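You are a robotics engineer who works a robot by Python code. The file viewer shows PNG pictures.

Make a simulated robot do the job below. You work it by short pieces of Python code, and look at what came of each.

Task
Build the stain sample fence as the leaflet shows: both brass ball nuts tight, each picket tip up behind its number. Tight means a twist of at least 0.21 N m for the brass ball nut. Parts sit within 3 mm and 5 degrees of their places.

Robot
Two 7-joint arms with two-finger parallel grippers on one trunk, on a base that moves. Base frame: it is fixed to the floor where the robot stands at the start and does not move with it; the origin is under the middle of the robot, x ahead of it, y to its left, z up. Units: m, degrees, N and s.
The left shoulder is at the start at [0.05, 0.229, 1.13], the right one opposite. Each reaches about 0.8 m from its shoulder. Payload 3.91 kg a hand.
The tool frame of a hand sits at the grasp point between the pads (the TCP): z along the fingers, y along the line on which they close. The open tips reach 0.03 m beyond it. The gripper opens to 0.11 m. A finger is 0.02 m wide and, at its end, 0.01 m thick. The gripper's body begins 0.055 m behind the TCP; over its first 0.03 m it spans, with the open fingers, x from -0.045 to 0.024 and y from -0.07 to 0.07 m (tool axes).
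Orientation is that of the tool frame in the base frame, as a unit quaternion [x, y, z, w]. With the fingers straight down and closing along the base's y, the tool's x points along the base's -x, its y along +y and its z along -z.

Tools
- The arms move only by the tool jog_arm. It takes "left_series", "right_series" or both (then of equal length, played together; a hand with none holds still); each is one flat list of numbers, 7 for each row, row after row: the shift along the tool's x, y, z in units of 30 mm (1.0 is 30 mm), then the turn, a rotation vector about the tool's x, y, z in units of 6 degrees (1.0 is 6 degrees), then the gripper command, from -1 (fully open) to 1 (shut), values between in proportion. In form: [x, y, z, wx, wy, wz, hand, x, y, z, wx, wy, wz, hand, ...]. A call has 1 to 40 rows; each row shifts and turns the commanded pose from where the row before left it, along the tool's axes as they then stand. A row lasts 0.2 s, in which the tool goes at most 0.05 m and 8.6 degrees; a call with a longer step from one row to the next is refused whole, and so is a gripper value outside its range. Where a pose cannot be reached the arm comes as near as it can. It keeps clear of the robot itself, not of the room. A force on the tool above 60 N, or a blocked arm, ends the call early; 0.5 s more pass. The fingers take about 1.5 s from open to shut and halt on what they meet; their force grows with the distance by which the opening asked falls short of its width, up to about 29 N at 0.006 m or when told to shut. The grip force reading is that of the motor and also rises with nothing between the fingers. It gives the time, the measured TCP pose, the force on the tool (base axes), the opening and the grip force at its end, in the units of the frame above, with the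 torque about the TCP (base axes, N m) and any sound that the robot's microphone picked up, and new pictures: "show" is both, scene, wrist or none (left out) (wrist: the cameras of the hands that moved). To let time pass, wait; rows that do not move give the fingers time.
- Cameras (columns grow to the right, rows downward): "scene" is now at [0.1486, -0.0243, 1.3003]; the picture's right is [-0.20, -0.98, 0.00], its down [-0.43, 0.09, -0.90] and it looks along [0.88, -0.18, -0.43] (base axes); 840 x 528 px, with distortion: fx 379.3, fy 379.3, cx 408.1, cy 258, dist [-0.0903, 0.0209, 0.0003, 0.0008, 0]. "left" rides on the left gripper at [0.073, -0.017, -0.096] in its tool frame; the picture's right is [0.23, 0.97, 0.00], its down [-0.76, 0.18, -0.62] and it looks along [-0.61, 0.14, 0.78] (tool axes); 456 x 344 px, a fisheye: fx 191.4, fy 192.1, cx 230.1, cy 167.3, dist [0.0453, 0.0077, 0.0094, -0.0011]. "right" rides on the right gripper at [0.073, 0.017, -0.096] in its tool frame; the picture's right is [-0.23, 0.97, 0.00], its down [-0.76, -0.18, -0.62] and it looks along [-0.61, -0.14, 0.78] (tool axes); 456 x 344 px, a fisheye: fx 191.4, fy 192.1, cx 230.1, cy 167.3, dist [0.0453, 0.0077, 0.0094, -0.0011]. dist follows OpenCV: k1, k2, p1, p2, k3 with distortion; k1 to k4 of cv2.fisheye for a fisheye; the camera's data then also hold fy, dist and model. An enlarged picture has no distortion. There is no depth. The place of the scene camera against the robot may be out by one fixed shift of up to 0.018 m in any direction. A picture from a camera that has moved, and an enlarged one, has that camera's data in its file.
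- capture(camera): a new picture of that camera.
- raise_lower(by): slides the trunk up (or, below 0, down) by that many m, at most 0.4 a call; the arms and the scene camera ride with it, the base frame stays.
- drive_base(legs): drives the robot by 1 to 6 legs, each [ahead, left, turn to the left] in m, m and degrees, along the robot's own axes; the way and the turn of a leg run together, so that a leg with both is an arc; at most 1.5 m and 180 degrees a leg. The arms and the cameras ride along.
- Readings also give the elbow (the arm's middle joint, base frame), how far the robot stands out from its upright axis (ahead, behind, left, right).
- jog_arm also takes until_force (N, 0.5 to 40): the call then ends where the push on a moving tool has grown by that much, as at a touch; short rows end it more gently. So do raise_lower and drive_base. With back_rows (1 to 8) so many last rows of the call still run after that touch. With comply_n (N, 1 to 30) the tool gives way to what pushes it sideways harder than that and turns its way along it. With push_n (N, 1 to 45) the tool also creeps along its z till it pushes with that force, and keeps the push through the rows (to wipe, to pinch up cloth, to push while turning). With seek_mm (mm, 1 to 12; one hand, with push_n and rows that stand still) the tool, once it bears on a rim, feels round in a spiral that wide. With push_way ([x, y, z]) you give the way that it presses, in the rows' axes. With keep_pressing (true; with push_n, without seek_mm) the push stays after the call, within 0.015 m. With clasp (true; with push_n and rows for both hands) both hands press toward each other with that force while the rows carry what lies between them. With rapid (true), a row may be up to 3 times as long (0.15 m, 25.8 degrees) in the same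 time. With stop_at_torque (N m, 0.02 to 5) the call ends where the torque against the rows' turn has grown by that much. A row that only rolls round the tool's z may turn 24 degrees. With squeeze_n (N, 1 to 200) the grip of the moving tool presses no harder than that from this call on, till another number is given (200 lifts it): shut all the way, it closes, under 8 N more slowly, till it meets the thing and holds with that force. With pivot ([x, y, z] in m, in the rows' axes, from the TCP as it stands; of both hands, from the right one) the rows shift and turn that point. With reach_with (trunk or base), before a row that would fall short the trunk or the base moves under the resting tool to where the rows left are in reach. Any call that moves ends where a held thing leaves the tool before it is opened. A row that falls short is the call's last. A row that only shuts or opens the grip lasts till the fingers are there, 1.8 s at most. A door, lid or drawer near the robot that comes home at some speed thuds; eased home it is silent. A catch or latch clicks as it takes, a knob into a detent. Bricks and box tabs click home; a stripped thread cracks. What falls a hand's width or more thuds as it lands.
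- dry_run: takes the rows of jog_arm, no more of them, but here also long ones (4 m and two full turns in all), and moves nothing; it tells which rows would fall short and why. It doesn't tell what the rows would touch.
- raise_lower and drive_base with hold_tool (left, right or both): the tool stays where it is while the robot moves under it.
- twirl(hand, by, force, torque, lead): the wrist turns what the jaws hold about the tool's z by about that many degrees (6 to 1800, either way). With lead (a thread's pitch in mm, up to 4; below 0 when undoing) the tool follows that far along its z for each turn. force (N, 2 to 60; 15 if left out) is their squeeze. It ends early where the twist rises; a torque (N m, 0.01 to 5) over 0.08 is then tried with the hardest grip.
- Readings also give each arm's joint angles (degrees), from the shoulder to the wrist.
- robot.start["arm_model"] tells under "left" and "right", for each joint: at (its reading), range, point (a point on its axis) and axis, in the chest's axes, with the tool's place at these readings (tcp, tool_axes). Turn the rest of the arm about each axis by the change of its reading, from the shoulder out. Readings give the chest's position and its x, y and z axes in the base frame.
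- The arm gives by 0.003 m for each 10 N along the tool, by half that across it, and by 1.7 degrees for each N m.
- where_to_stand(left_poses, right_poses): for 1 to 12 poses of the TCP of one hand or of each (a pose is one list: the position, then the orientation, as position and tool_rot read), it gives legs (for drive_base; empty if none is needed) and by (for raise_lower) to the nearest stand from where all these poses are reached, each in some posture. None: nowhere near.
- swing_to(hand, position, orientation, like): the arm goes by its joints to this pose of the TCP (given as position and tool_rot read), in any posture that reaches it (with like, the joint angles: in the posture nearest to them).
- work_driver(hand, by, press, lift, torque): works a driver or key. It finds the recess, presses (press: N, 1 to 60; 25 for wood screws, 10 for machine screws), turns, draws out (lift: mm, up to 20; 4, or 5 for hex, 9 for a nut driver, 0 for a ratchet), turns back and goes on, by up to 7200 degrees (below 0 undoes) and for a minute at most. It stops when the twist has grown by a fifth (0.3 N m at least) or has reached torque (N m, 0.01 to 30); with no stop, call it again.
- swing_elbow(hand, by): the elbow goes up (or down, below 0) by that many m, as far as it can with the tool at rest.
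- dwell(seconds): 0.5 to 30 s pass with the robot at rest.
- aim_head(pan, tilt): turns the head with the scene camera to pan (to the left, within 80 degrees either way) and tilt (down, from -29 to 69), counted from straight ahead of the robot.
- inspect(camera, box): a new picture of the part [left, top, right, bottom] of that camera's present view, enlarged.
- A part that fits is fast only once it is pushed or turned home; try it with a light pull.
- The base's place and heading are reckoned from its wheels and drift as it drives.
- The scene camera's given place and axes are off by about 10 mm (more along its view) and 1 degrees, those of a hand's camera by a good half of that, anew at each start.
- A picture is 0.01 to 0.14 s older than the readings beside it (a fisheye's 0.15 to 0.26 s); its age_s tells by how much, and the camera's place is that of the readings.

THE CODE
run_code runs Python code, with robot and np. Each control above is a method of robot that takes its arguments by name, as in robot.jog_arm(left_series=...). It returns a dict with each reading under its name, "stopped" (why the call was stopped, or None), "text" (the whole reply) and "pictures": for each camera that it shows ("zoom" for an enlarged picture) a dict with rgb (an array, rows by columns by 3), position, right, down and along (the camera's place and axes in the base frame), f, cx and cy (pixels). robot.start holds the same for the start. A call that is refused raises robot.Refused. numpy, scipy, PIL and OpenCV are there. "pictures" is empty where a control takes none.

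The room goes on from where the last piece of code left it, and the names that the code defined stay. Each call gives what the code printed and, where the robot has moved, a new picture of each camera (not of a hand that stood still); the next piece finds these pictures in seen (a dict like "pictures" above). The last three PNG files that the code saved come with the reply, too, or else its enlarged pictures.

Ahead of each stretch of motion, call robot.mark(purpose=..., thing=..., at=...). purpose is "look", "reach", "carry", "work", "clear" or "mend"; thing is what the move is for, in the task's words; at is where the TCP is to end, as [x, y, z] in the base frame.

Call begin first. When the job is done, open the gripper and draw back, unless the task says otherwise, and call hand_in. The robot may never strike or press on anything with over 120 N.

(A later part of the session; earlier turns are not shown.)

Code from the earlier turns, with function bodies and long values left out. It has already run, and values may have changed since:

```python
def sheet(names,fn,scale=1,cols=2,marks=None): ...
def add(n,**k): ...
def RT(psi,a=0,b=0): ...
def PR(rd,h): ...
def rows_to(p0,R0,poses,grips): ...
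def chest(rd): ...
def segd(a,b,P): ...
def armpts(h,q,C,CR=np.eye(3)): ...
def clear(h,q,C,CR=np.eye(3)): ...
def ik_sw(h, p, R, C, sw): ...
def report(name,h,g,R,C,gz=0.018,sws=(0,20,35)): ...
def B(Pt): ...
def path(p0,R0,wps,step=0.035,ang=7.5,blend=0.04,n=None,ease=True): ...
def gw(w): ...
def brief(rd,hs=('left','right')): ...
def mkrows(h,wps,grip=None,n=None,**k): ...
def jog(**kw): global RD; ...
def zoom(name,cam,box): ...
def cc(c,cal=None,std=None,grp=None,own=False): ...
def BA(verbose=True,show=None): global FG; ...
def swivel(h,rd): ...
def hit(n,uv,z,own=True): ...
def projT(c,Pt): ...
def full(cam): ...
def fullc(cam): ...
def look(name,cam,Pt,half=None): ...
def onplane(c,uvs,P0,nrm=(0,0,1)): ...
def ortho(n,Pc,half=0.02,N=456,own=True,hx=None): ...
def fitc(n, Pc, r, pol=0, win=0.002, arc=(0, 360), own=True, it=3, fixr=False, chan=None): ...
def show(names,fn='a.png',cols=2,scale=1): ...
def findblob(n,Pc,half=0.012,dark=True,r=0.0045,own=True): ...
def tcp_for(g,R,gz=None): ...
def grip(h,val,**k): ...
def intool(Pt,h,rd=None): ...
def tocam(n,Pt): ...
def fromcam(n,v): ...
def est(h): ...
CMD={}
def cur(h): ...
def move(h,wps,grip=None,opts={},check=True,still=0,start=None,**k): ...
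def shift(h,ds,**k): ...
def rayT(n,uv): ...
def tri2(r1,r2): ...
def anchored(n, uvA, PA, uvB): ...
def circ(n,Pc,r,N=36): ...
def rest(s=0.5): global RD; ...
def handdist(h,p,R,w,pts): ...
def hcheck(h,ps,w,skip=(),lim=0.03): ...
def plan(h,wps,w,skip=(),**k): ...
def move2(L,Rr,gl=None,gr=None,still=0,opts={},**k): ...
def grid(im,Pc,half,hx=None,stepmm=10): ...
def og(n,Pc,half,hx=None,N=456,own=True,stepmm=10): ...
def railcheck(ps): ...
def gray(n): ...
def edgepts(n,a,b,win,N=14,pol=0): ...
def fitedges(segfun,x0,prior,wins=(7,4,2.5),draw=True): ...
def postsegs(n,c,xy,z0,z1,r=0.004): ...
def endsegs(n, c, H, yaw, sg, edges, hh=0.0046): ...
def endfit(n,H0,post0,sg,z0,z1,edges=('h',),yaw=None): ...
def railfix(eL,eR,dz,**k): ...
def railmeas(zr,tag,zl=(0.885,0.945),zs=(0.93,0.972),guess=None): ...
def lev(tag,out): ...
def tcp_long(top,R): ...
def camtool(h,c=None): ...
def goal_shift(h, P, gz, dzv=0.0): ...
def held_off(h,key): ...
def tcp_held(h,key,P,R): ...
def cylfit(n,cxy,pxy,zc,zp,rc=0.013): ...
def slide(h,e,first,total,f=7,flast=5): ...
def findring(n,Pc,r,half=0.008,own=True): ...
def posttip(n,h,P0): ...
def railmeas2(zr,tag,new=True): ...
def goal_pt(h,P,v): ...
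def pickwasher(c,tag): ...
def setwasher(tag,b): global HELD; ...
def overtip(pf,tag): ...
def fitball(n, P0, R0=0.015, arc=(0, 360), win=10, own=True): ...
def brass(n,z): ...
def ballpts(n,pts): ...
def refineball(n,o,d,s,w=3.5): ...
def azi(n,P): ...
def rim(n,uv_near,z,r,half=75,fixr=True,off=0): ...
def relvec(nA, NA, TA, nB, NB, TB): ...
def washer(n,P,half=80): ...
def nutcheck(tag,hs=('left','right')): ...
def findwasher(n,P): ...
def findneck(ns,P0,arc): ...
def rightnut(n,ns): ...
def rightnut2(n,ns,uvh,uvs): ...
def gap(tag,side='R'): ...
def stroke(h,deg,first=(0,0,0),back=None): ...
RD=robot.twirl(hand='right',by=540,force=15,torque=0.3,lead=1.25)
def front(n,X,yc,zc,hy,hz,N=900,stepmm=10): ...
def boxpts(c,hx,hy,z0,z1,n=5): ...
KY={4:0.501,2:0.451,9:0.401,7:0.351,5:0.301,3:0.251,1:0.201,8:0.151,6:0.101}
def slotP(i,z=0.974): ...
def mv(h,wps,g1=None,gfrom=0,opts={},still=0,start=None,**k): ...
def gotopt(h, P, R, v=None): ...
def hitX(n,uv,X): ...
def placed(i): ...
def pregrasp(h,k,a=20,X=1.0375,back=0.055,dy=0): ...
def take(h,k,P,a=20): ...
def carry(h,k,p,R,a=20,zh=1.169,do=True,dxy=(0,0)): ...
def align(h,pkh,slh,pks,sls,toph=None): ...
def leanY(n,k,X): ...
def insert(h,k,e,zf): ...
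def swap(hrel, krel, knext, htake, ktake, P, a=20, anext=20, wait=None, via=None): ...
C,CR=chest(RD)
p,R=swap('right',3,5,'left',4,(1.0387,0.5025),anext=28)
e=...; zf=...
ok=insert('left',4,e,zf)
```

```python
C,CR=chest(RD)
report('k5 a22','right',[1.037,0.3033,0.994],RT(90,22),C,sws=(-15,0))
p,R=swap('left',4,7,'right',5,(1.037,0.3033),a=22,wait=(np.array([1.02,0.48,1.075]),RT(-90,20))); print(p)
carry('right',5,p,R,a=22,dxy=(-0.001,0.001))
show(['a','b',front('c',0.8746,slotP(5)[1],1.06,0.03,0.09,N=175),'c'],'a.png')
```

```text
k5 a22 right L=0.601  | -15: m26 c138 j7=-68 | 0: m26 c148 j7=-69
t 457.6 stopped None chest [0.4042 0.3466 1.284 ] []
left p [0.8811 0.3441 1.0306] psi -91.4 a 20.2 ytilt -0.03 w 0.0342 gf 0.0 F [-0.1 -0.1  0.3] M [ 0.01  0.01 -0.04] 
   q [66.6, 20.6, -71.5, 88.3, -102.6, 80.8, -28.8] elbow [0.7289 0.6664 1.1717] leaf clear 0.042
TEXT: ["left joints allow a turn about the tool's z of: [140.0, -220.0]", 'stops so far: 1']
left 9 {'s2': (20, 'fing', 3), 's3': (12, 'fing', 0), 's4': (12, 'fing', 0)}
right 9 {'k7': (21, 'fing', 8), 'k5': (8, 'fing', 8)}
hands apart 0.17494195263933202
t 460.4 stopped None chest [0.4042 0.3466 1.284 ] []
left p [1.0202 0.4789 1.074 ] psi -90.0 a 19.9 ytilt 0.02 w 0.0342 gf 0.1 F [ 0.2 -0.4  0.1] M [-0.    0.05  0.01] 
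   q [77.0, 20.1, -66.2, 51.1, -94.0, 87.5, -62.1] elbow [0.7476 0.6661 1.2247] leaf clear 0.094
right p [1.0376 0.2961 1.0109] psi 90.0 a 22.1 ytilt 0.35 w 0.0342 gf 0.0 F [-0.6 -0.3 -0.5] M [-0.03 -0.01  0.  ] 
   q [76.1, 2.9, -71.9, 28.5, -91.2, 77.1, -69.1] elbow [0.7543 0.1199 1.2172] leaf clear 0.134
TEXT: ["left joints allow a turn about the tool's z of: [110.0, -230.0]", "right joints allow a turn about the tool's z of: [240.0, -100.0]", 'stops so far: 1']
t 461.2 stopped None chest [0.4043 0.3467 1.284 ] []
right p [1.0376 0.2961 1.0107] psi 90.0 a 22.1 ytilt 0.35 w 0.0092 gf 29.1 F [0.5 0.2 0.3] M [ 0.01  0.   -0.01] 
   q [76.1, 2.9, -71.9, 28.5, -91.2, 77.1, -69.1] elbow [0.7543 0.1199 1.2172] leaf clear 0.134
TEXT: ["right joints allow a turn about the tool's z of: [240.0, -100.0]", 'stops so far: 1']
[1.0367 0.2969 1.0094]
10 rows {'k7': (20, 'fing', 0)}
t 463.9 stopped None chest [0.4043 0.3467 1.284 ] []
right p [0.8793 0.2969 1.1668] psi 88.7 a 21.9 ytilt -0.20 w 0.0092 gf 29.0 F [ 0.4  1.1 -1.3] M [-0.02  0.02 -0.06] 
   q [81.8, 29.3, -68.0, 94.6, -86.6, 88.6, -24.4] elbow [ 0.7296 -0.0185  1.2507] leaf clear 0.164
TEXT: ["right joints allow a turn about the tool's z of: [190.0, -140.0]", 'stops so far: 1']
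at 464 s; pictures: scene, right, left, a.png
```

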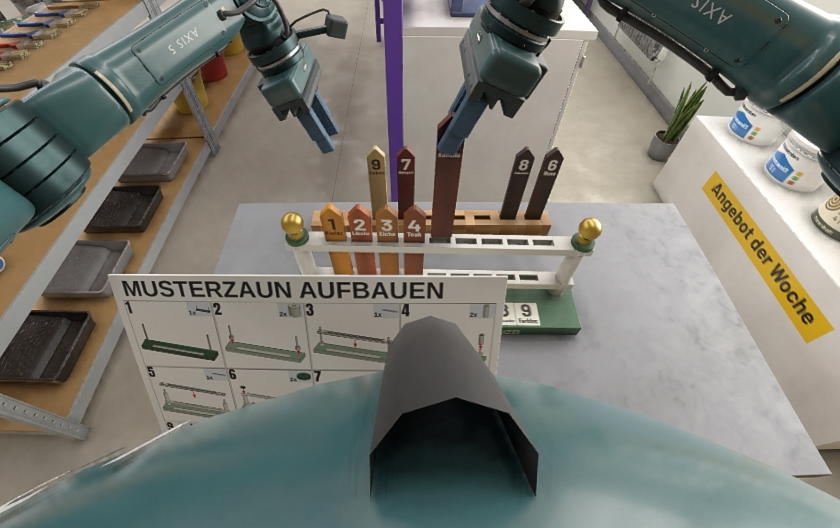

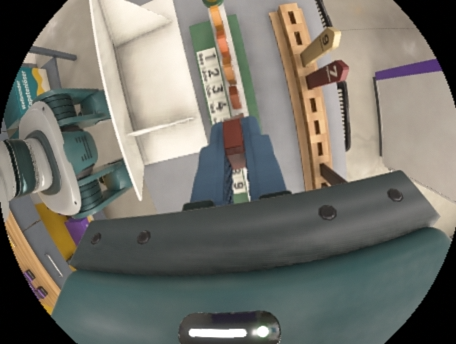

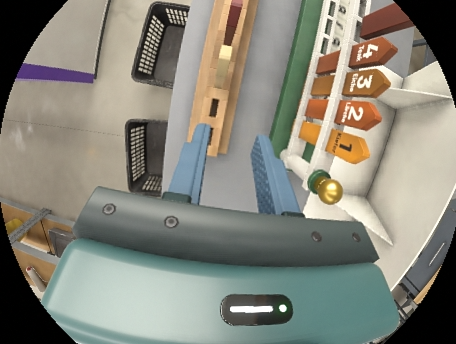

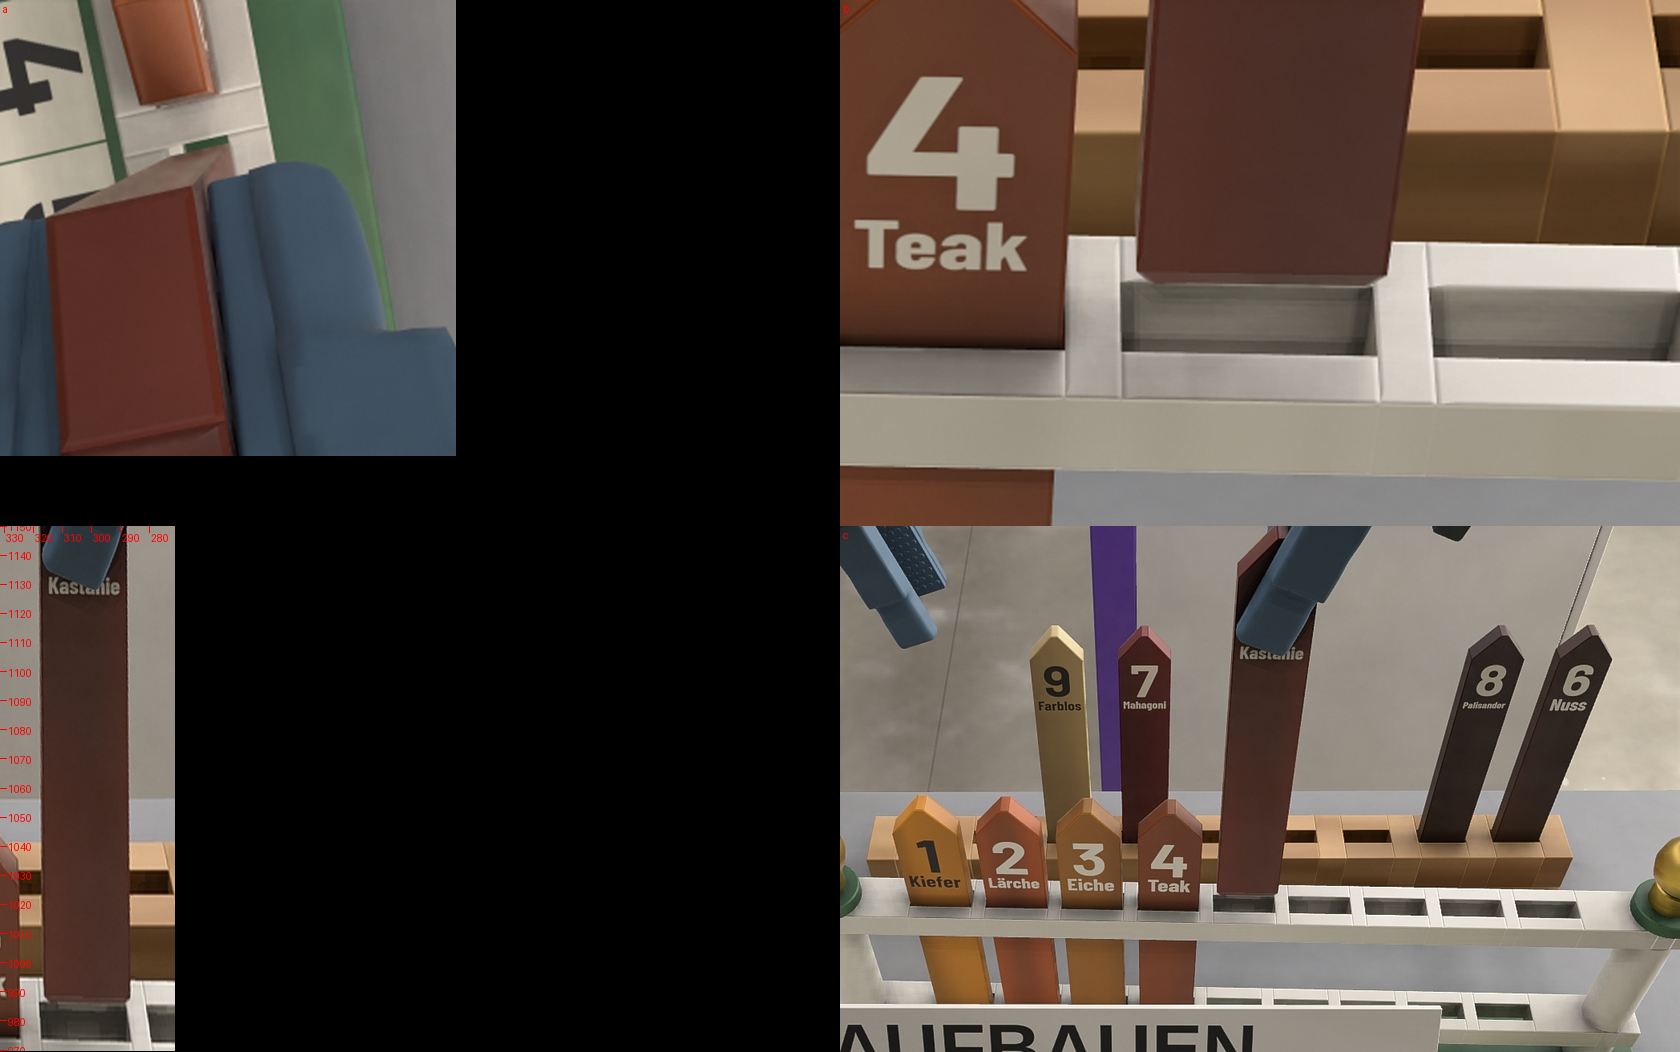

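```python
e,zf=align('right',[(171,156),(229,143)],[(166,148),(227,135)],[(299,271),(547,275)],[(282,281),(534,286),(283,350),(537,355)],[(48,219),(192,186)]); print(e)
assert np.abs(e).max()<0.004
e[1]-=0.0003
ok=insert('right',5,e,zf); print(ok)
look('b','scene',slotP(5,0.96),70); look('k','left',slotP(5,0.9),45)
show(['k','b'],'a.png')
```

```text
dX 0.8 dY scene -0.6 hand -0.7  foot z 0.9842 width 29.5 thick 9.9 slot [0.8795 0.3017 0.974 ] [0.8792 0.3185 0.974 ]
top-foot [  0.9   1.1 174. ]
[-0.0008  0.0007]
t 469.6 stopped None chest [0.4041 0.3467 1.2841] []
right p [0.8784 0.2971 1.0397] psi 88.6 a 21.9 ytilt -0.04 w 0.0092 gf 29.0 F [-0.2 -0.1  0.5] M [ 0.01 -0.04 -0.01] 
   q [69.3, 30.8, -74.4, 94.8, -96.8, 76.6, -28.9] elbow [ 0.7118 -0.0252  1.1934] leaf clear 0.091
TEXT: ["right joints allow a turn about the tool's z of: [200.0, -140.0]", 'stops so far: 1']
t 471.1 stopped stopped in row 5 (right hand): the force on the tool changed by as much as was asked; the commanded pose now lies on the row's line, as far along as the tool got chest [0.404  0.3467 1.284 ] []
right p [0.8777 0.2962 1.0316] psi 88.7 a 21.9 ytilt -0.20 w 0.0092 gf 28.5 F [-0.6  0.6 -0.2] M [0.03 0.01 0.  ] 
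   q [68.5, 30.7, -74.8, 94.3, -97.5, 75.8, -29.4] elbow [ 0.713  -0.0241  1.1866] leaf clear 0.090
TEXT: ["right joints allow a turn about the tool's z of: [200.0, -140.0]", 'stops so far: 1', "stopped in row 5 (right hand): the force on the tool changed by as much as was asked; the commanded pose now lies on the row's line, as far along as the tool got"]
down 0.1371 of 0.1372
True
at 471 s; pictures: scene, right, a.png
```

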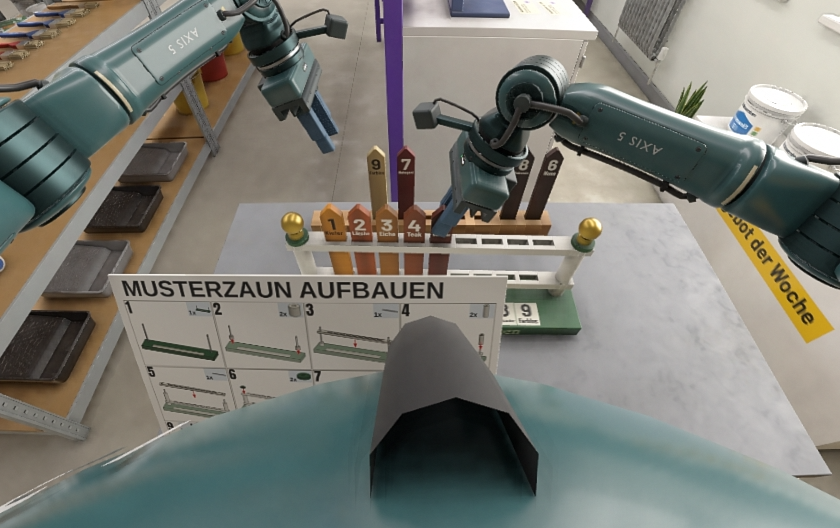

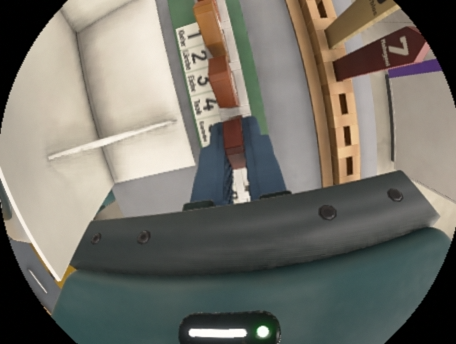

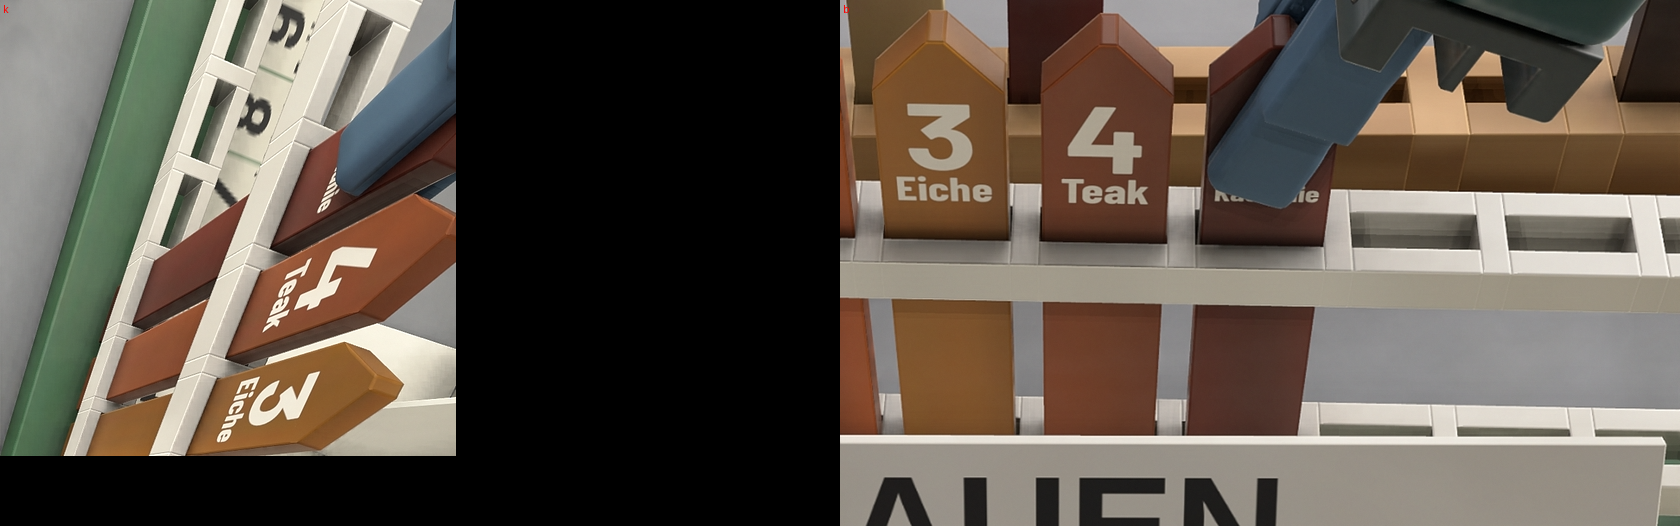

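```python
placed(5)
p0,R0=cur('right'); up=p0-0.065*R0[:,2]
C,CR=chest(RD); report('k6','right',[1.0375,0.102,0.994],RT(90,20),C,sws=(-15,0))
robot.mark(purpose='clear',thing='picket 5',at=B(up))
grip('right',gw(0.034))
pn,Rn,pg=pregrasp('right',6)
wps=[(up,R0),(pn+(up-pn)*0.25*np.array([1,1,0])+[0,0,0.025],Rn),(pn,Rn)]
plan('right',wps,0.034,blend=0.02)
robot.mark(purpose='reach',thing='picket 6',at=B(pg))
mv('right',wps,still=3,blend=0.02)
look('a','right',[1.0375,KY[6],1.0],45); look('b','scene',slotP(4,0.98),90)
show([og('a',[1.0375,KY[6],1.0195],0.02,stepmm=5),'b'],'a.png'); print(camtool('right')[0],cur('right')[0])
```

```text
k6 right L=0.597  | -15: m29 c219 j7=-84 | 0: m29 c228 j7=-85
t 471.9 stopped None chest [0.4042 0.3466 1.284 ] []
right p [0.8789 0.2959 1.0323] psi 88.7 a 21.9 ytilt -0.20 w 0.0342 gf 0.0 F [-0.4 -0.5 -0.4] M [ 0.    0.   -0.02] 
   q [68.6, 30.7, -74.8, 94.3, -97.4, 75.9, -29.3] elbow [ 0.713  -0.0241  1.1866] leaf clear 0.090
TEXT: ["right joints allow a turn about the tool's z of: [200.0, -140.0]", 'stops so far: 1']
11 rows {'k6': (19, 'fing', 9), 's4': (17, 'fing', 0), 's5': (11, 'fing', 0)}
t 474.8 stopped None chest [0.4042 0.3466 1.284 ] []
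right p [1.0362 0.0786 1.0615] psi 89.8 a 20.1 ytilt 0.13 w 0.0342 gf 0.0 F [-0.7  0.5 -0.1] M [0. 0. 0.] 
   q [79.5, 26.7, -69.6, 35.7, -88.2, 88.7, -82.9] elbow [ 0.7359 -0.0066  1.24  ] leaf clear 0.240
TEXT: ["right joints allow a turn about the tool's z of: [250.0, -90.0]", 'stops so far: 1']
[1.0354 0.0766 1.0608] [1.0369 0.0771 1.0621]
at 475 s; pictures: scene, right, a.png
```

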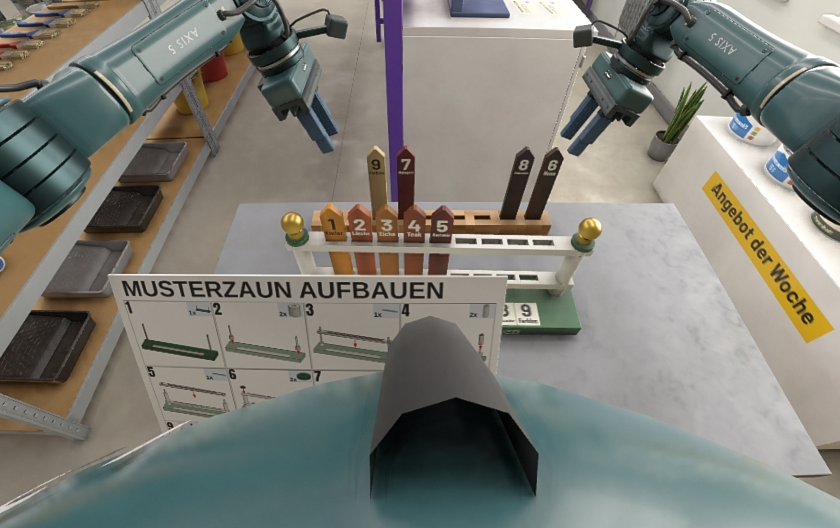

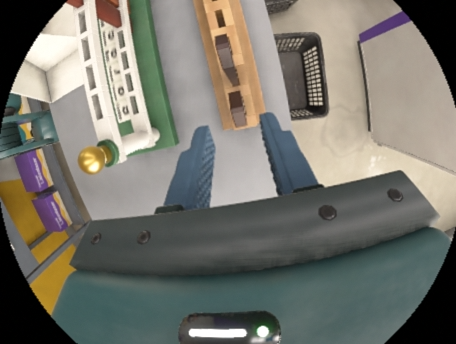

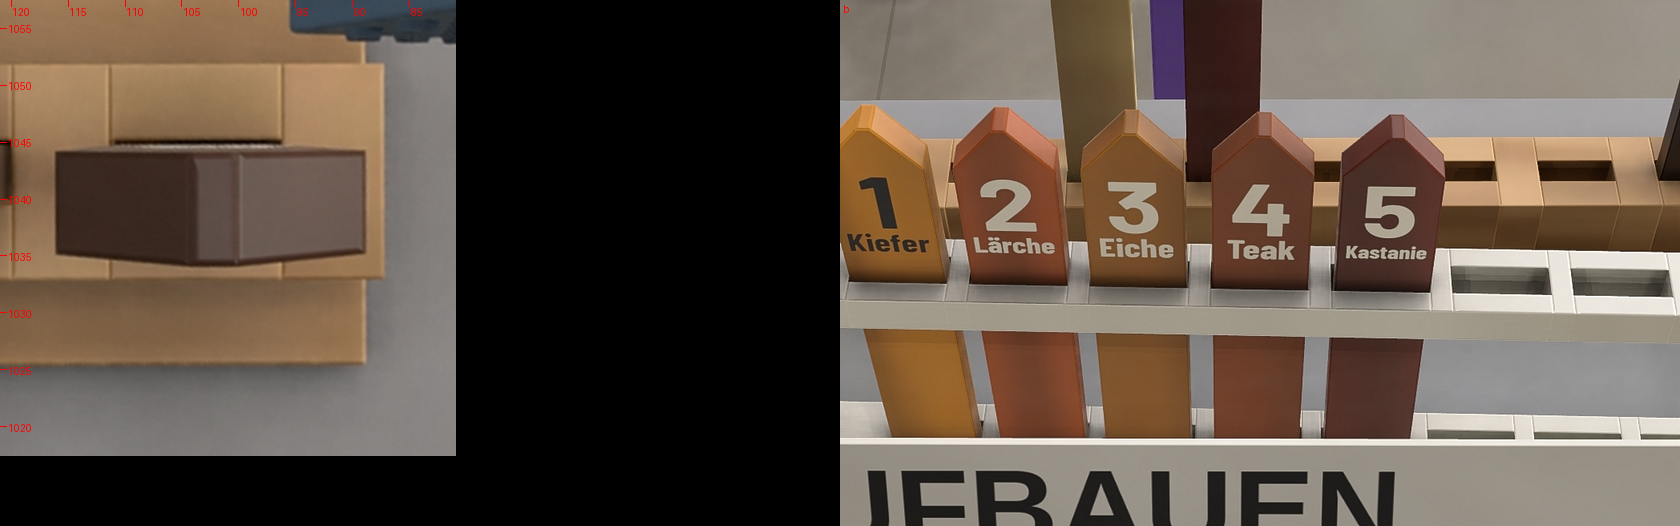

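```python
p,R=take('right',6,(1.0388,0.1021)); print(p)
carry('right',6,p,R,dxy=(-0.0012,0.001))
show(['a','b',front('c',0.8736,slotP(6)[1],1.06,0.03,0.09,N=175),'c'],'a.png')
```

```text
t 476.1 stopped None chest [0.4043 0.3469 1.284 ] []
right p [1.0399 0.0966 1.0116] psi 89.9 a 20.2 ytilt 0.03 w 0.0342 gf 0.0 F [ 0.1 -0.4 -0.4] M [-0.01 -0.    0.  ] 
   q [75.8, 22.2, -70.2, 30.1, -88.7, 83.8, -85.6] elbow [0.7409 0.0151 1.2193] leaf clear 0.215
TEXT: ["right joints allow a turn about the tool's z of: [250.0, -80.0]", 'stops so far: 1']
t 476.9 stopped None chest [0.4042 0.3466 1.284 ] []
right p [1.0399 0.0964 1.0117] psi 89.8 a 20.1 ytilt 0.13 w 0.0091 gf 29.2 F [ 0.8 -0.5  1. ] M [-0.03 -0.   -0.01] 
   q [75.8, 22.2, -70.2, 30.1, -88.7, 83.7, -85.6] elbow [0.7409 0.0151 1.2193] leaf clear 0.215
TEXT: ["right joints allow a turn about the tool's z of: [250.0, -80.0]", 'stops so far: 1']
[1.0399 0.0961 1.0121]
12 rows {'k8': (21, 'fing', 0)}
t 480.0 stopped None chest [0.4042 0.3466 1.284 ] []
right p [0.8764 0.2586 1.1686] psi 88.3 a 20.0 ytilt -0.11 w 0.0091 gf 29.6 F [-0.3  0.7 -0.9] M [-0.01 -0.    0.01] 
   q [81.8, 34.7, -67.6, 97.5, -85.4, 90.6, -26.2] elbow [ 0.7167 -0.0461  1.2543] leaf clear 0.163
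TEXT: ["right joints allow a turn about the tool's z of: [200.0, -140.0]", 'stops so far: 1']
at 480 s; pictures: scene, right, a.png
```

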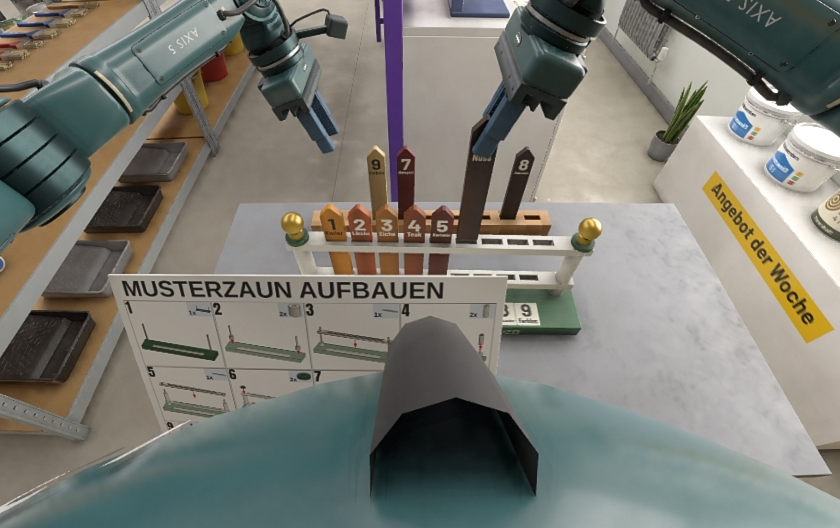

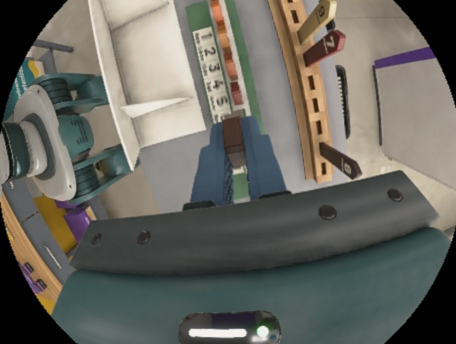

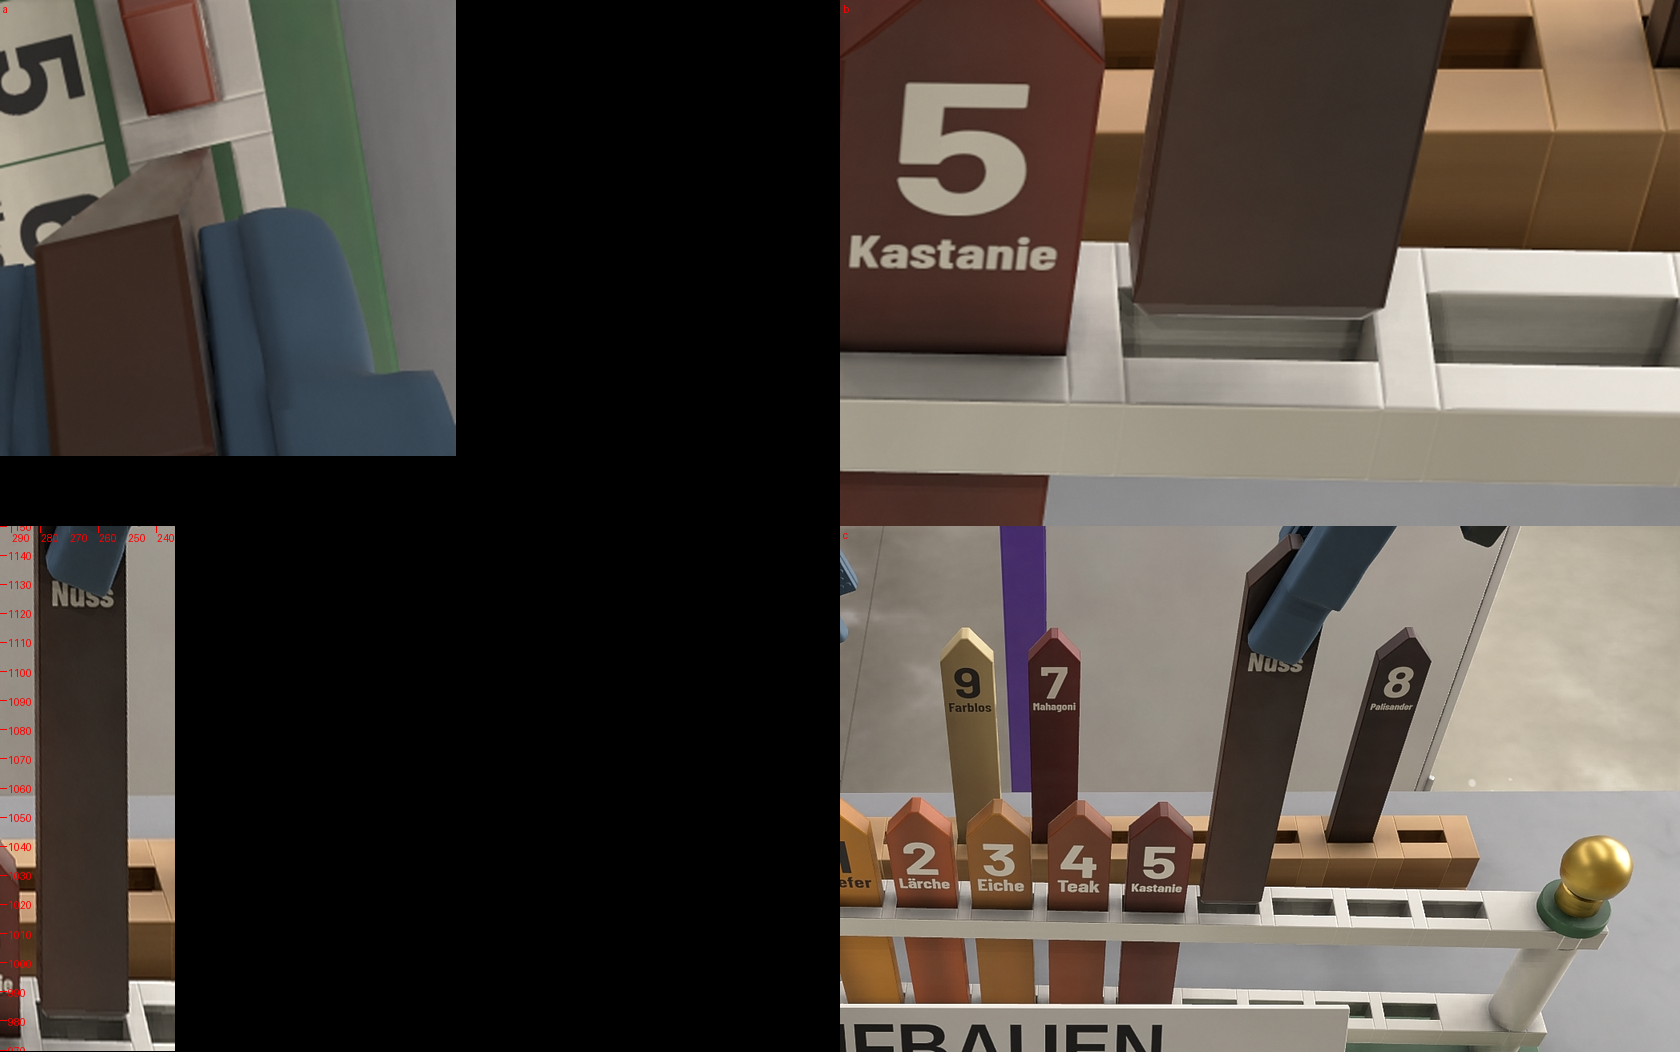

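```python
e,zf=align('right',[(150,161),(208,148)],[(170,155),(231,142)],[(295,302),(545,307)],[(277,287),(531,293),(283,356),(539,362)],[(37,247),(179,214)]); print(e)
assert np.abs(e).max()<0.0045
ok=insert('right',6,e,zf); print(ok)
look('b','scene',slotP(6,0.96),70); look('k','left',slotP(6,0.9),45)
show(['k','b'],'a.png')
```

```text
dX -3.4 dY scene 0.9 hand 0.7  foot z 0.9846 width 29.6 thick 10.0 slot [0.8784 0.2641 0.974 ] [0.8779 0.2799 0.974 ]
top-foot [  1.3   1.  174. ]
[ 0.0033 -0.0009]
t 485.6 stopped None chest [0.4035 0.3472 1.2845] []
right p [0.8797 0.2584 1.0395] psi 88.5 a 20.1 ytilt -0.28 w 0.0091 gf 29.0 F [-4.5 -1.1  1.5] M [-0.02  0.31  0.06] 
   q [69.1, 35.7, -73.7, 96.0, -95.5, 78.5, -32.1] elbow [ 0.701  -0.0479  1.197 ] leaf clear 0.094
TEXT: ["right joints allow a turn about the tool's z of: [200.0, -140.0]", 'stops so far: 1']
t 487.3 stopped stopped in row 5 (right hand): the force on the tool changed by as much as was asked; the commanded pose now lies on the row's line, as far along as the tool got chest [0.4037 0.3473 1.2843] []
right p [0.8795 0.2574 1.0314] psi 88.5 a 20.1 ytilt -0.28 w 0.0091 gf 29.1 F [-3.  -0.1  1.9] M [0.   0.25 0.03] 
   q [68.3, 35.8, -74.0, 95.9, -96.3, 77.6, -32.3] elbow [ 0.6992 -0.0473  1.1917] leaf clear 0.092
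TEXT: ["right joints allow a turn about the tool's z of: [200.0, -140.0]", 'stops so far: 1', "stopped in row 5 (right hand): the force on the tool changed by as much as was asked; the commanded pose now lies on the row's line, as far along as the tool got"]
down 0.1371 of 0.1376
True
at 487 s; pictures: scene, right, a.png
```

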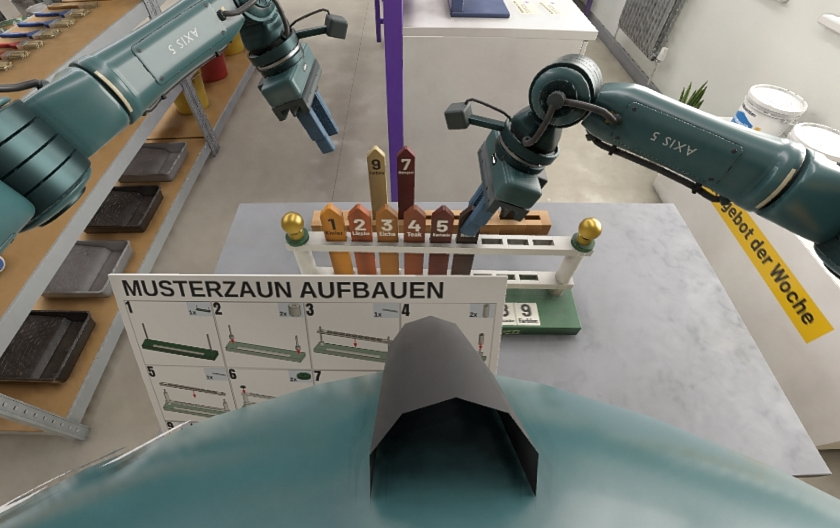

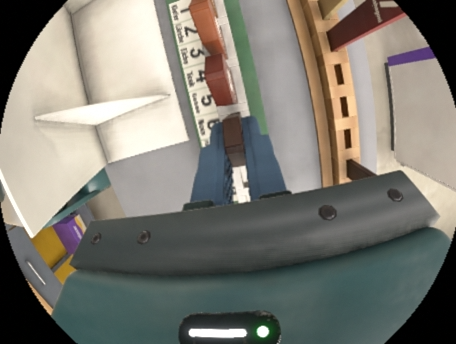

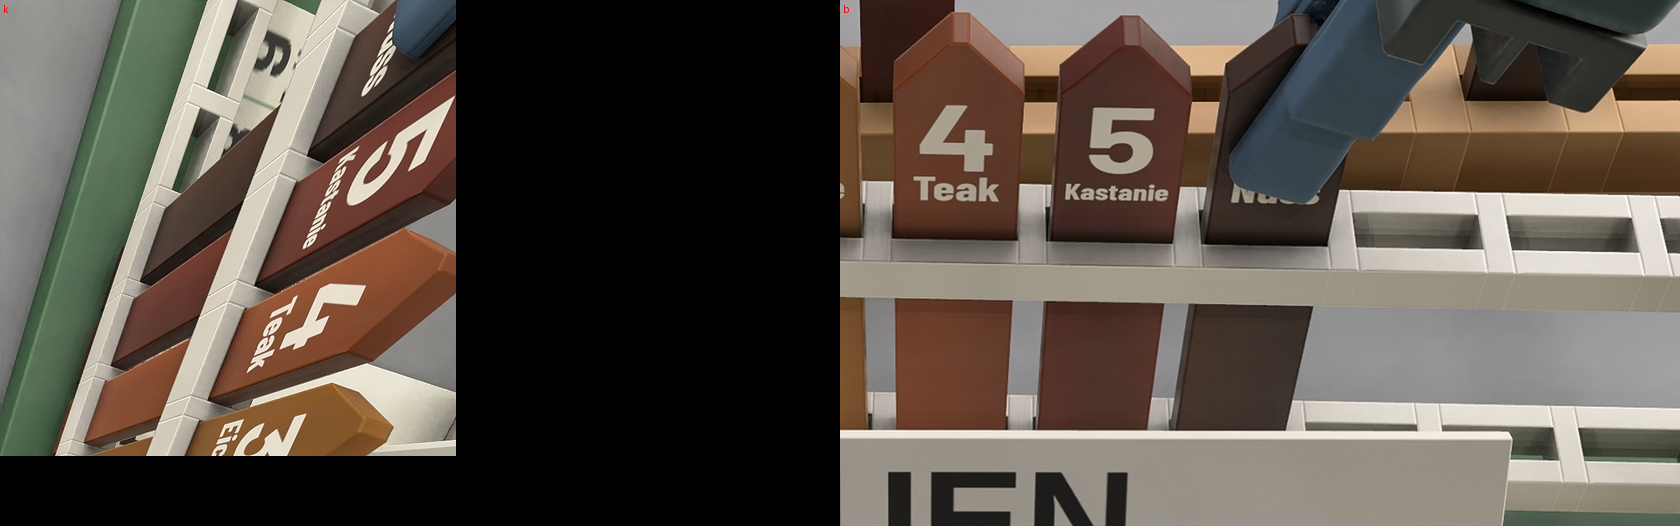

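```python
C,CR=chest(RD); print(C,swivel('left',RD),swivel('right',RD))
for dy in(0,-0.06,-0.09):
    C2=C+[0,dy,0]; print('--',dy)
    for a in(20,22):
        report('k7 a%d'%a,'left',[1.038,0.353,0.994],RT(-90,a),C2,sws=(-22,-10,5))
    report('s7','left',slotP(7,1.013),RT(-91.4,20),C2,sws=(-22,-10,5))
    report('k8','right',[1.038,0.152,0.994],RT(90,20),C2,sws=(-12,))
    report('s8','right',slotP(8,1.013),RT(88.6,20),C2,sws=(-12,))
    report('k9','left',[1.038,0.403,0.994],RT(-90,20),C2,sws=(-22,-10,5))
    report('s9','left',slotP(9,1.013),RT(-91.4,20),C2,sws=(-22,-10,5))
    report('h9','left',slotP(9,1.16),RT(-91.4,20),C2,sws=(-22,-10,5))
```

```text
[0.4037 0.3473 1.2843] -22.45449884714408 -14.845869049320722
-- 0
k7 a20 left L=0.611  | -22: -- | -10: -- | 5: --
k7 a22 left L=0.610  | -22: m13 c96 j7=-72 | -10: m13 c100 j7=-72 | 5: m13 c105 j7=-73
s7 left L=0.515  | -22: m24 c53 j7=-24 | -10: m25 c86 j7=-23 | 5: m25 c89 j7=-23
k8 right L=0.593  | -12: m33 c208 j7=-78
s8 right L=0.428  | -12: m37 c115 j7=-40
k9 left L=0.601  | -22: m26 c84 j7=-68 | -10: m26 c95 j7=-68 | 5: m26 c110 j7=-69
s9 left L=0.558  | -22: m10 c68 j7=-26 | -10: m10 c93 j7=-25 | 5: m10 c101 j7=-25
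h9 left L=0.557  | -22: m8 c142 j7=-22 | -10: m10 c167 j7=-22 | 5: m11 c179 j7=-23
-- -0.06
k7 a20 left L=0.599  | -22: m28 c83 j7=-68 | -10: m28 c95 j7=-69 | 5: m28 c111 j7=-70
k7 a22 left L=0.599  | -22: m29 c81 j7=-69 | -10: m29 c93 j7=-69 | 5: m29 c109 j7=-71
s7 left L=0.485  | -22: m35 c45 j7=-25 | -10: m36 c82 j7=-24 | 5: m36 c89 j7=-24
k8 right L=0.592  | -12: m34 c230 j7=-72
s8 right L=0.432  | -12: m39 c115 j7=-33
k9 left L=0.593  | -22: m33 c78 j7=-71 | -10: m33 c92 j7=-71 | 5: m33 c111 j7=-72
s9 left L=0.522  | -22: m22 c55 j7=-24 | -10: m23 c87 j7=-22 | 5: m22 c101 j7=-22
h9 left L=0.521  | -22: m20 c131 j7=-20 | -10: m22 c161 j7=-19 | 5: m23 c179 j7=-21
-- -0.09
k7 a20 left L=0.595  | -22: m31 c79 j7=-69 | -10: m31 c93 j7=-70 | 5: m31 c111 j7=-71
k7 a22 left L=0.595  | -22: m32 c77 j7=-70 | -10: m32 c92 j7=-71 | 5: m32 c110 j7=-72
s7 left L=0.472  | -22: m34 c43 j7=-26 | -10: m41 c81 j7=-25 | 5: m41 c89 j7=-25
k8 right L=0.594  | -12: m32 c238 j7=-70
s8 right L=0.437  | -12: m40 c115 j7=-30
k9 left L=0.592  | -22: m33 c76 j7=-73 | -10: m34 c92 j7=-73 | 5: m34 c111 j7=-74
s9 left L=0.505  | -22: m27 c50 j7=-24 | -10: m28 c85 j7=-22 | 5: m28 c101 j7=-22
h9 left L=0.504  | -22: m23 c126 j7=-19 | -10: m27 c159 j7=-19 | 5: m28 c179 j7=-21
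at 487 s; pictures: none, as the robot has not moved
```

```python
placed(6)
p0,R0=cur('right'); up=p0-0.065*R0[:,2]
robot.mark(purpose='clear',thing='picket 6',at=B(up))
grip('right',gw(0.034))
o=np.array([0,0.07,0.004])
pr,Rr,_=pregrasp('right',8); pl,Rl,pgl=pregrasp('left',7)
robot.mark(purpose='reach',thing='picket 7',at=B(pgl))
move2([(pl+o,Rl)],[(up,R0),(pr+o+(up-pr-o)*0.25*np.array([1,1,0])+[0,0,0.02],Rr),(pr+o,Rr)],blend=0.02)
RD=robot.drive_base(legs=[[0,-0.07,0]]); CMD.clear(); brief(RD,['left','right'])
rest(0.5)
look('a','left',[1.0375,KY[7],1.0],45); look('d','right',[1.0375,KY[8],1.0],45); look('b','scene',slotP(6,0.98),100)
show([og('a',[1.0375,KY[7],1.0195],0.02,stepmm=5),og('d',[1.0375,KY[8],1.0195],0.02,stepmm=5),og('b',slotP(7.5),0.08,hx=0.04,N=840),'b'],'a.png')
```

```text
t 488.1 stopped None chest [0.4046 0.3466 1.2852] []
right p [0.881  0.2577 1.0317] psi 88.4 a 20.0 ytilt 0.07 w 0.0345 gf 0.0 F [-0.3 -0.  -0.5] M [0.01 0.01 0.02] 
   q [68.4, 35.8, -74.0, 95.9, -96.6, 77.5, -32.3] elbow [ 0.6992 -0.0473  1.1917] leaf clear 0.094
TEXT: ["right joints allow a turn about the tool's z of: [200.0, -140.0]", 'stops so far: 1']
left 9 {}
right 9 {'s5': (18, 'fing', 0), 's6': (10, 'fing', 0)}
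hands apart 0.24939456232149024
t 490.4 stopped None chest [0.4046 0.3468 1.2853] []
left p [1.0378 0.4471 1.0678] psi -90.2 a 19.9 ytilt -0.01 w 0.0342 gf 0.0 F [ 0.   0.  -1.3] M [-0.01 -0.01 -0.01] 
   q [78.9, 11.5, -67.1, 39.0, -94.7, 85.7, -65.6] elbow [0.7571 0.6159 1.2337] leaf clear 0.103
right p [1.0375 0.1978 1.0662] psi 90.1 a 19.7 ytilt -0.25 w 0.0345 gf 0.1 F [ 0.2 -0.4 -0.6] M [-0.02 -0.03  0.01] 
   q [79.9, 17.0, -70.9, 40.1, -89.9, 85.8, -69.6] elbow [0.7515 0.0462 1.2393] leaf clear 0.205
TEXT: ["left joints allow a turn about the tool's z of: [100.0, -240.0]", "right joints allow a turn about the tool's z of: [240.0, -100.0]", 'stops so far: 1']
t 492.0 stopped None chest [0.4043 0.2728 1.285 ] []
left p [1.038  0.3717 1.0675] psi -90.2 a 19.9 ytilt -0.01 w 0.0342 gf 0.0 F [ 0.3  0.2 -0.5] M [ 0.03 -0.04  0.02] 
   q [78.9, 11.5, -67.1, 39.0, -94.7, 85.7, -65.5] elbow [0.7586 0.546  1.2321] leaf clear 0.103
right p [1.0372 0.1235 1.0657] psi 90.0 a 19.7 ytilt -0.11 w 0.0345 gf 0.1 F [-0.2  0.8 -0.4] M [0.   0.02 0.02] 
   q [79.8, 17.1, -71.0, 40.3, -90.0, 85.7, -69.4] elbow [ 0.7523 -0.0272  1.2363] leaf clear 0.265
TEXT: ['stops so far: 1']
at 493 s; pictures: scene, right, left, a.png
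```

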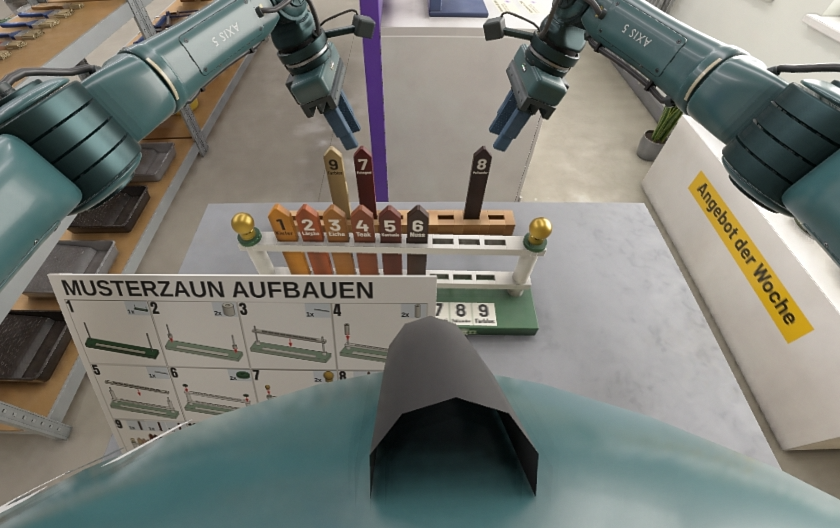

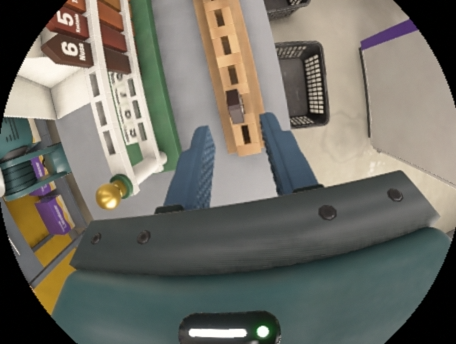

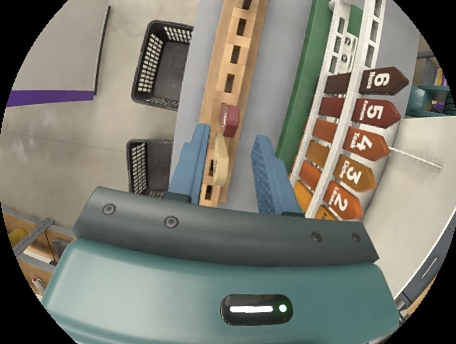

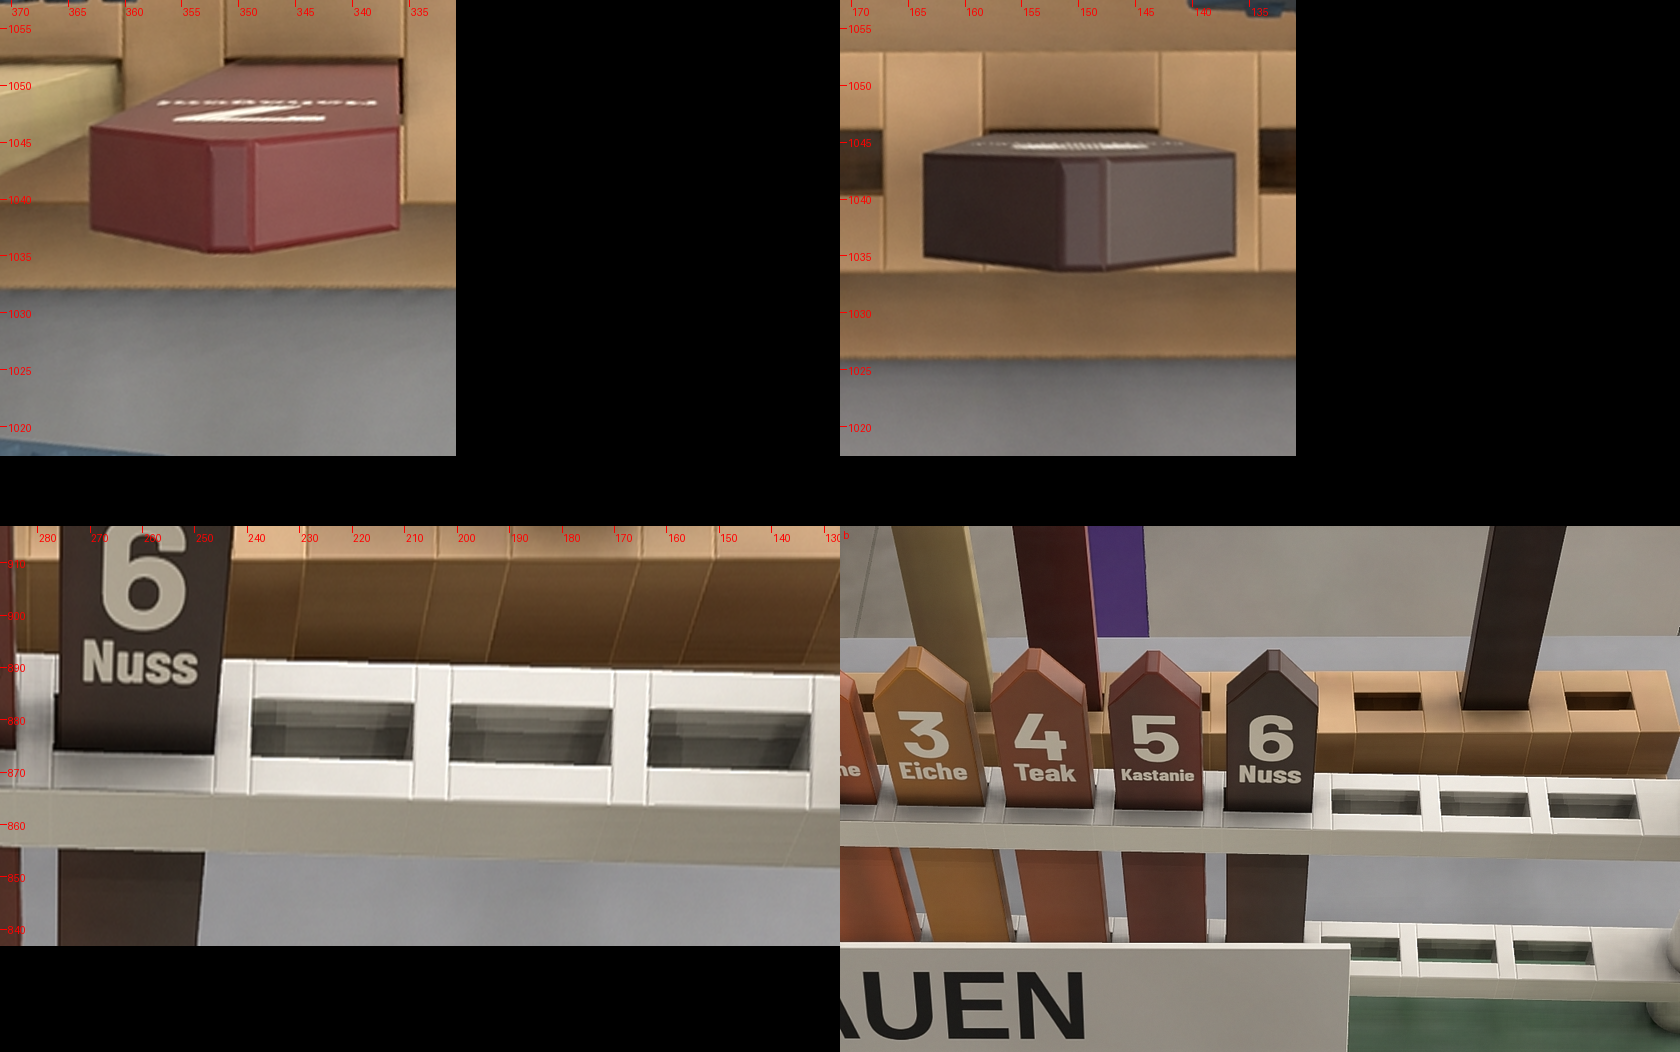

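```python
def slotP(i,z=0.974):
    u=(i-1)/8; return np.array([0.8835+(0.8755-0.8835)*u+0.0007,0.4528+(0.1505-0.4528)*u-0.0024,z])
for k in KY: KY[k]-=0.0024
p,R=take('left',7,(1.0400,0.3507)); print(p)
carry('left',7,p,R,dxy=(0,-0.0003))
show(['a','b',front('c',0.8733,slotP(7)[1],1.06,0.03,0.09,N=175),'c'],'a.png'); print(swivel('left',RD))
```

```text
t 493.9 stopped None chest [0.4043 0.2728 1.2851] []
left p [1.0375 0.354  1.0114] psi -90.2 a 19.9 ytilt -0.01 w 0.0342 gf 0.0 F [ 0.1 -0.1 -0.9] M [ 0.02  0.01 -0.04] 
   q [75.0, 7.2, -68.5, 32.6, -95.7, 80.0, -68.8] elbow [0.7553 0.5209 1.2101] leaf clear 0.081
TEXT: ["left joints allow a turn about the tool's z of: [100.0, -240.0]", 'stops so far: 1']
t 494.7 stopped None chest [0.4043 0.2728 1.285 ] []
left p [1.0374 0.3544 1.0114] psi -90.2 a 19.9 ytilt -0.01 w 0.0092 gf 29.3 F [ 0.6 -0.5  0.1] M [-0.01 -0.01 -0.03] 
   q [75.0, 7.2, -68.5, 32.7, -95.7, 80.0, -68.8] elbow [0.7553 0.5209 1.2101] leaf clear 0.081
TEXT: ["left joints allow a turn about the tool's z of: [100.0, -240.0]", 'stops so far: 1']
[1.038  0.3554 1.011 ]
12 rows {'k9': (28, 'fing', 0)}
t 497.8 stopped None chest [0.4034 0.2727 1.2861] []
left p [0.8796 0.2291 1.1723] psi -91.3 a 20.3 ytilt -0.11 w 0.0092 gf 28.8 F [-0.   0.6 -0.5] M [ 0.01 -0.02 -0.01] 
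   q [81.1, 12.5, -66.1, 84.9, -93.8, 91.9, -21.0] elbow [0.7563 0.5499 1.2463] leaf clear 0.116
TEXT: ["left joints allow a turn about the tool's z of: [150.0, -190.0]", 'stops so far: 1']
-22.32127565511297
at 498 s; pictures: scene, left, a.png
```

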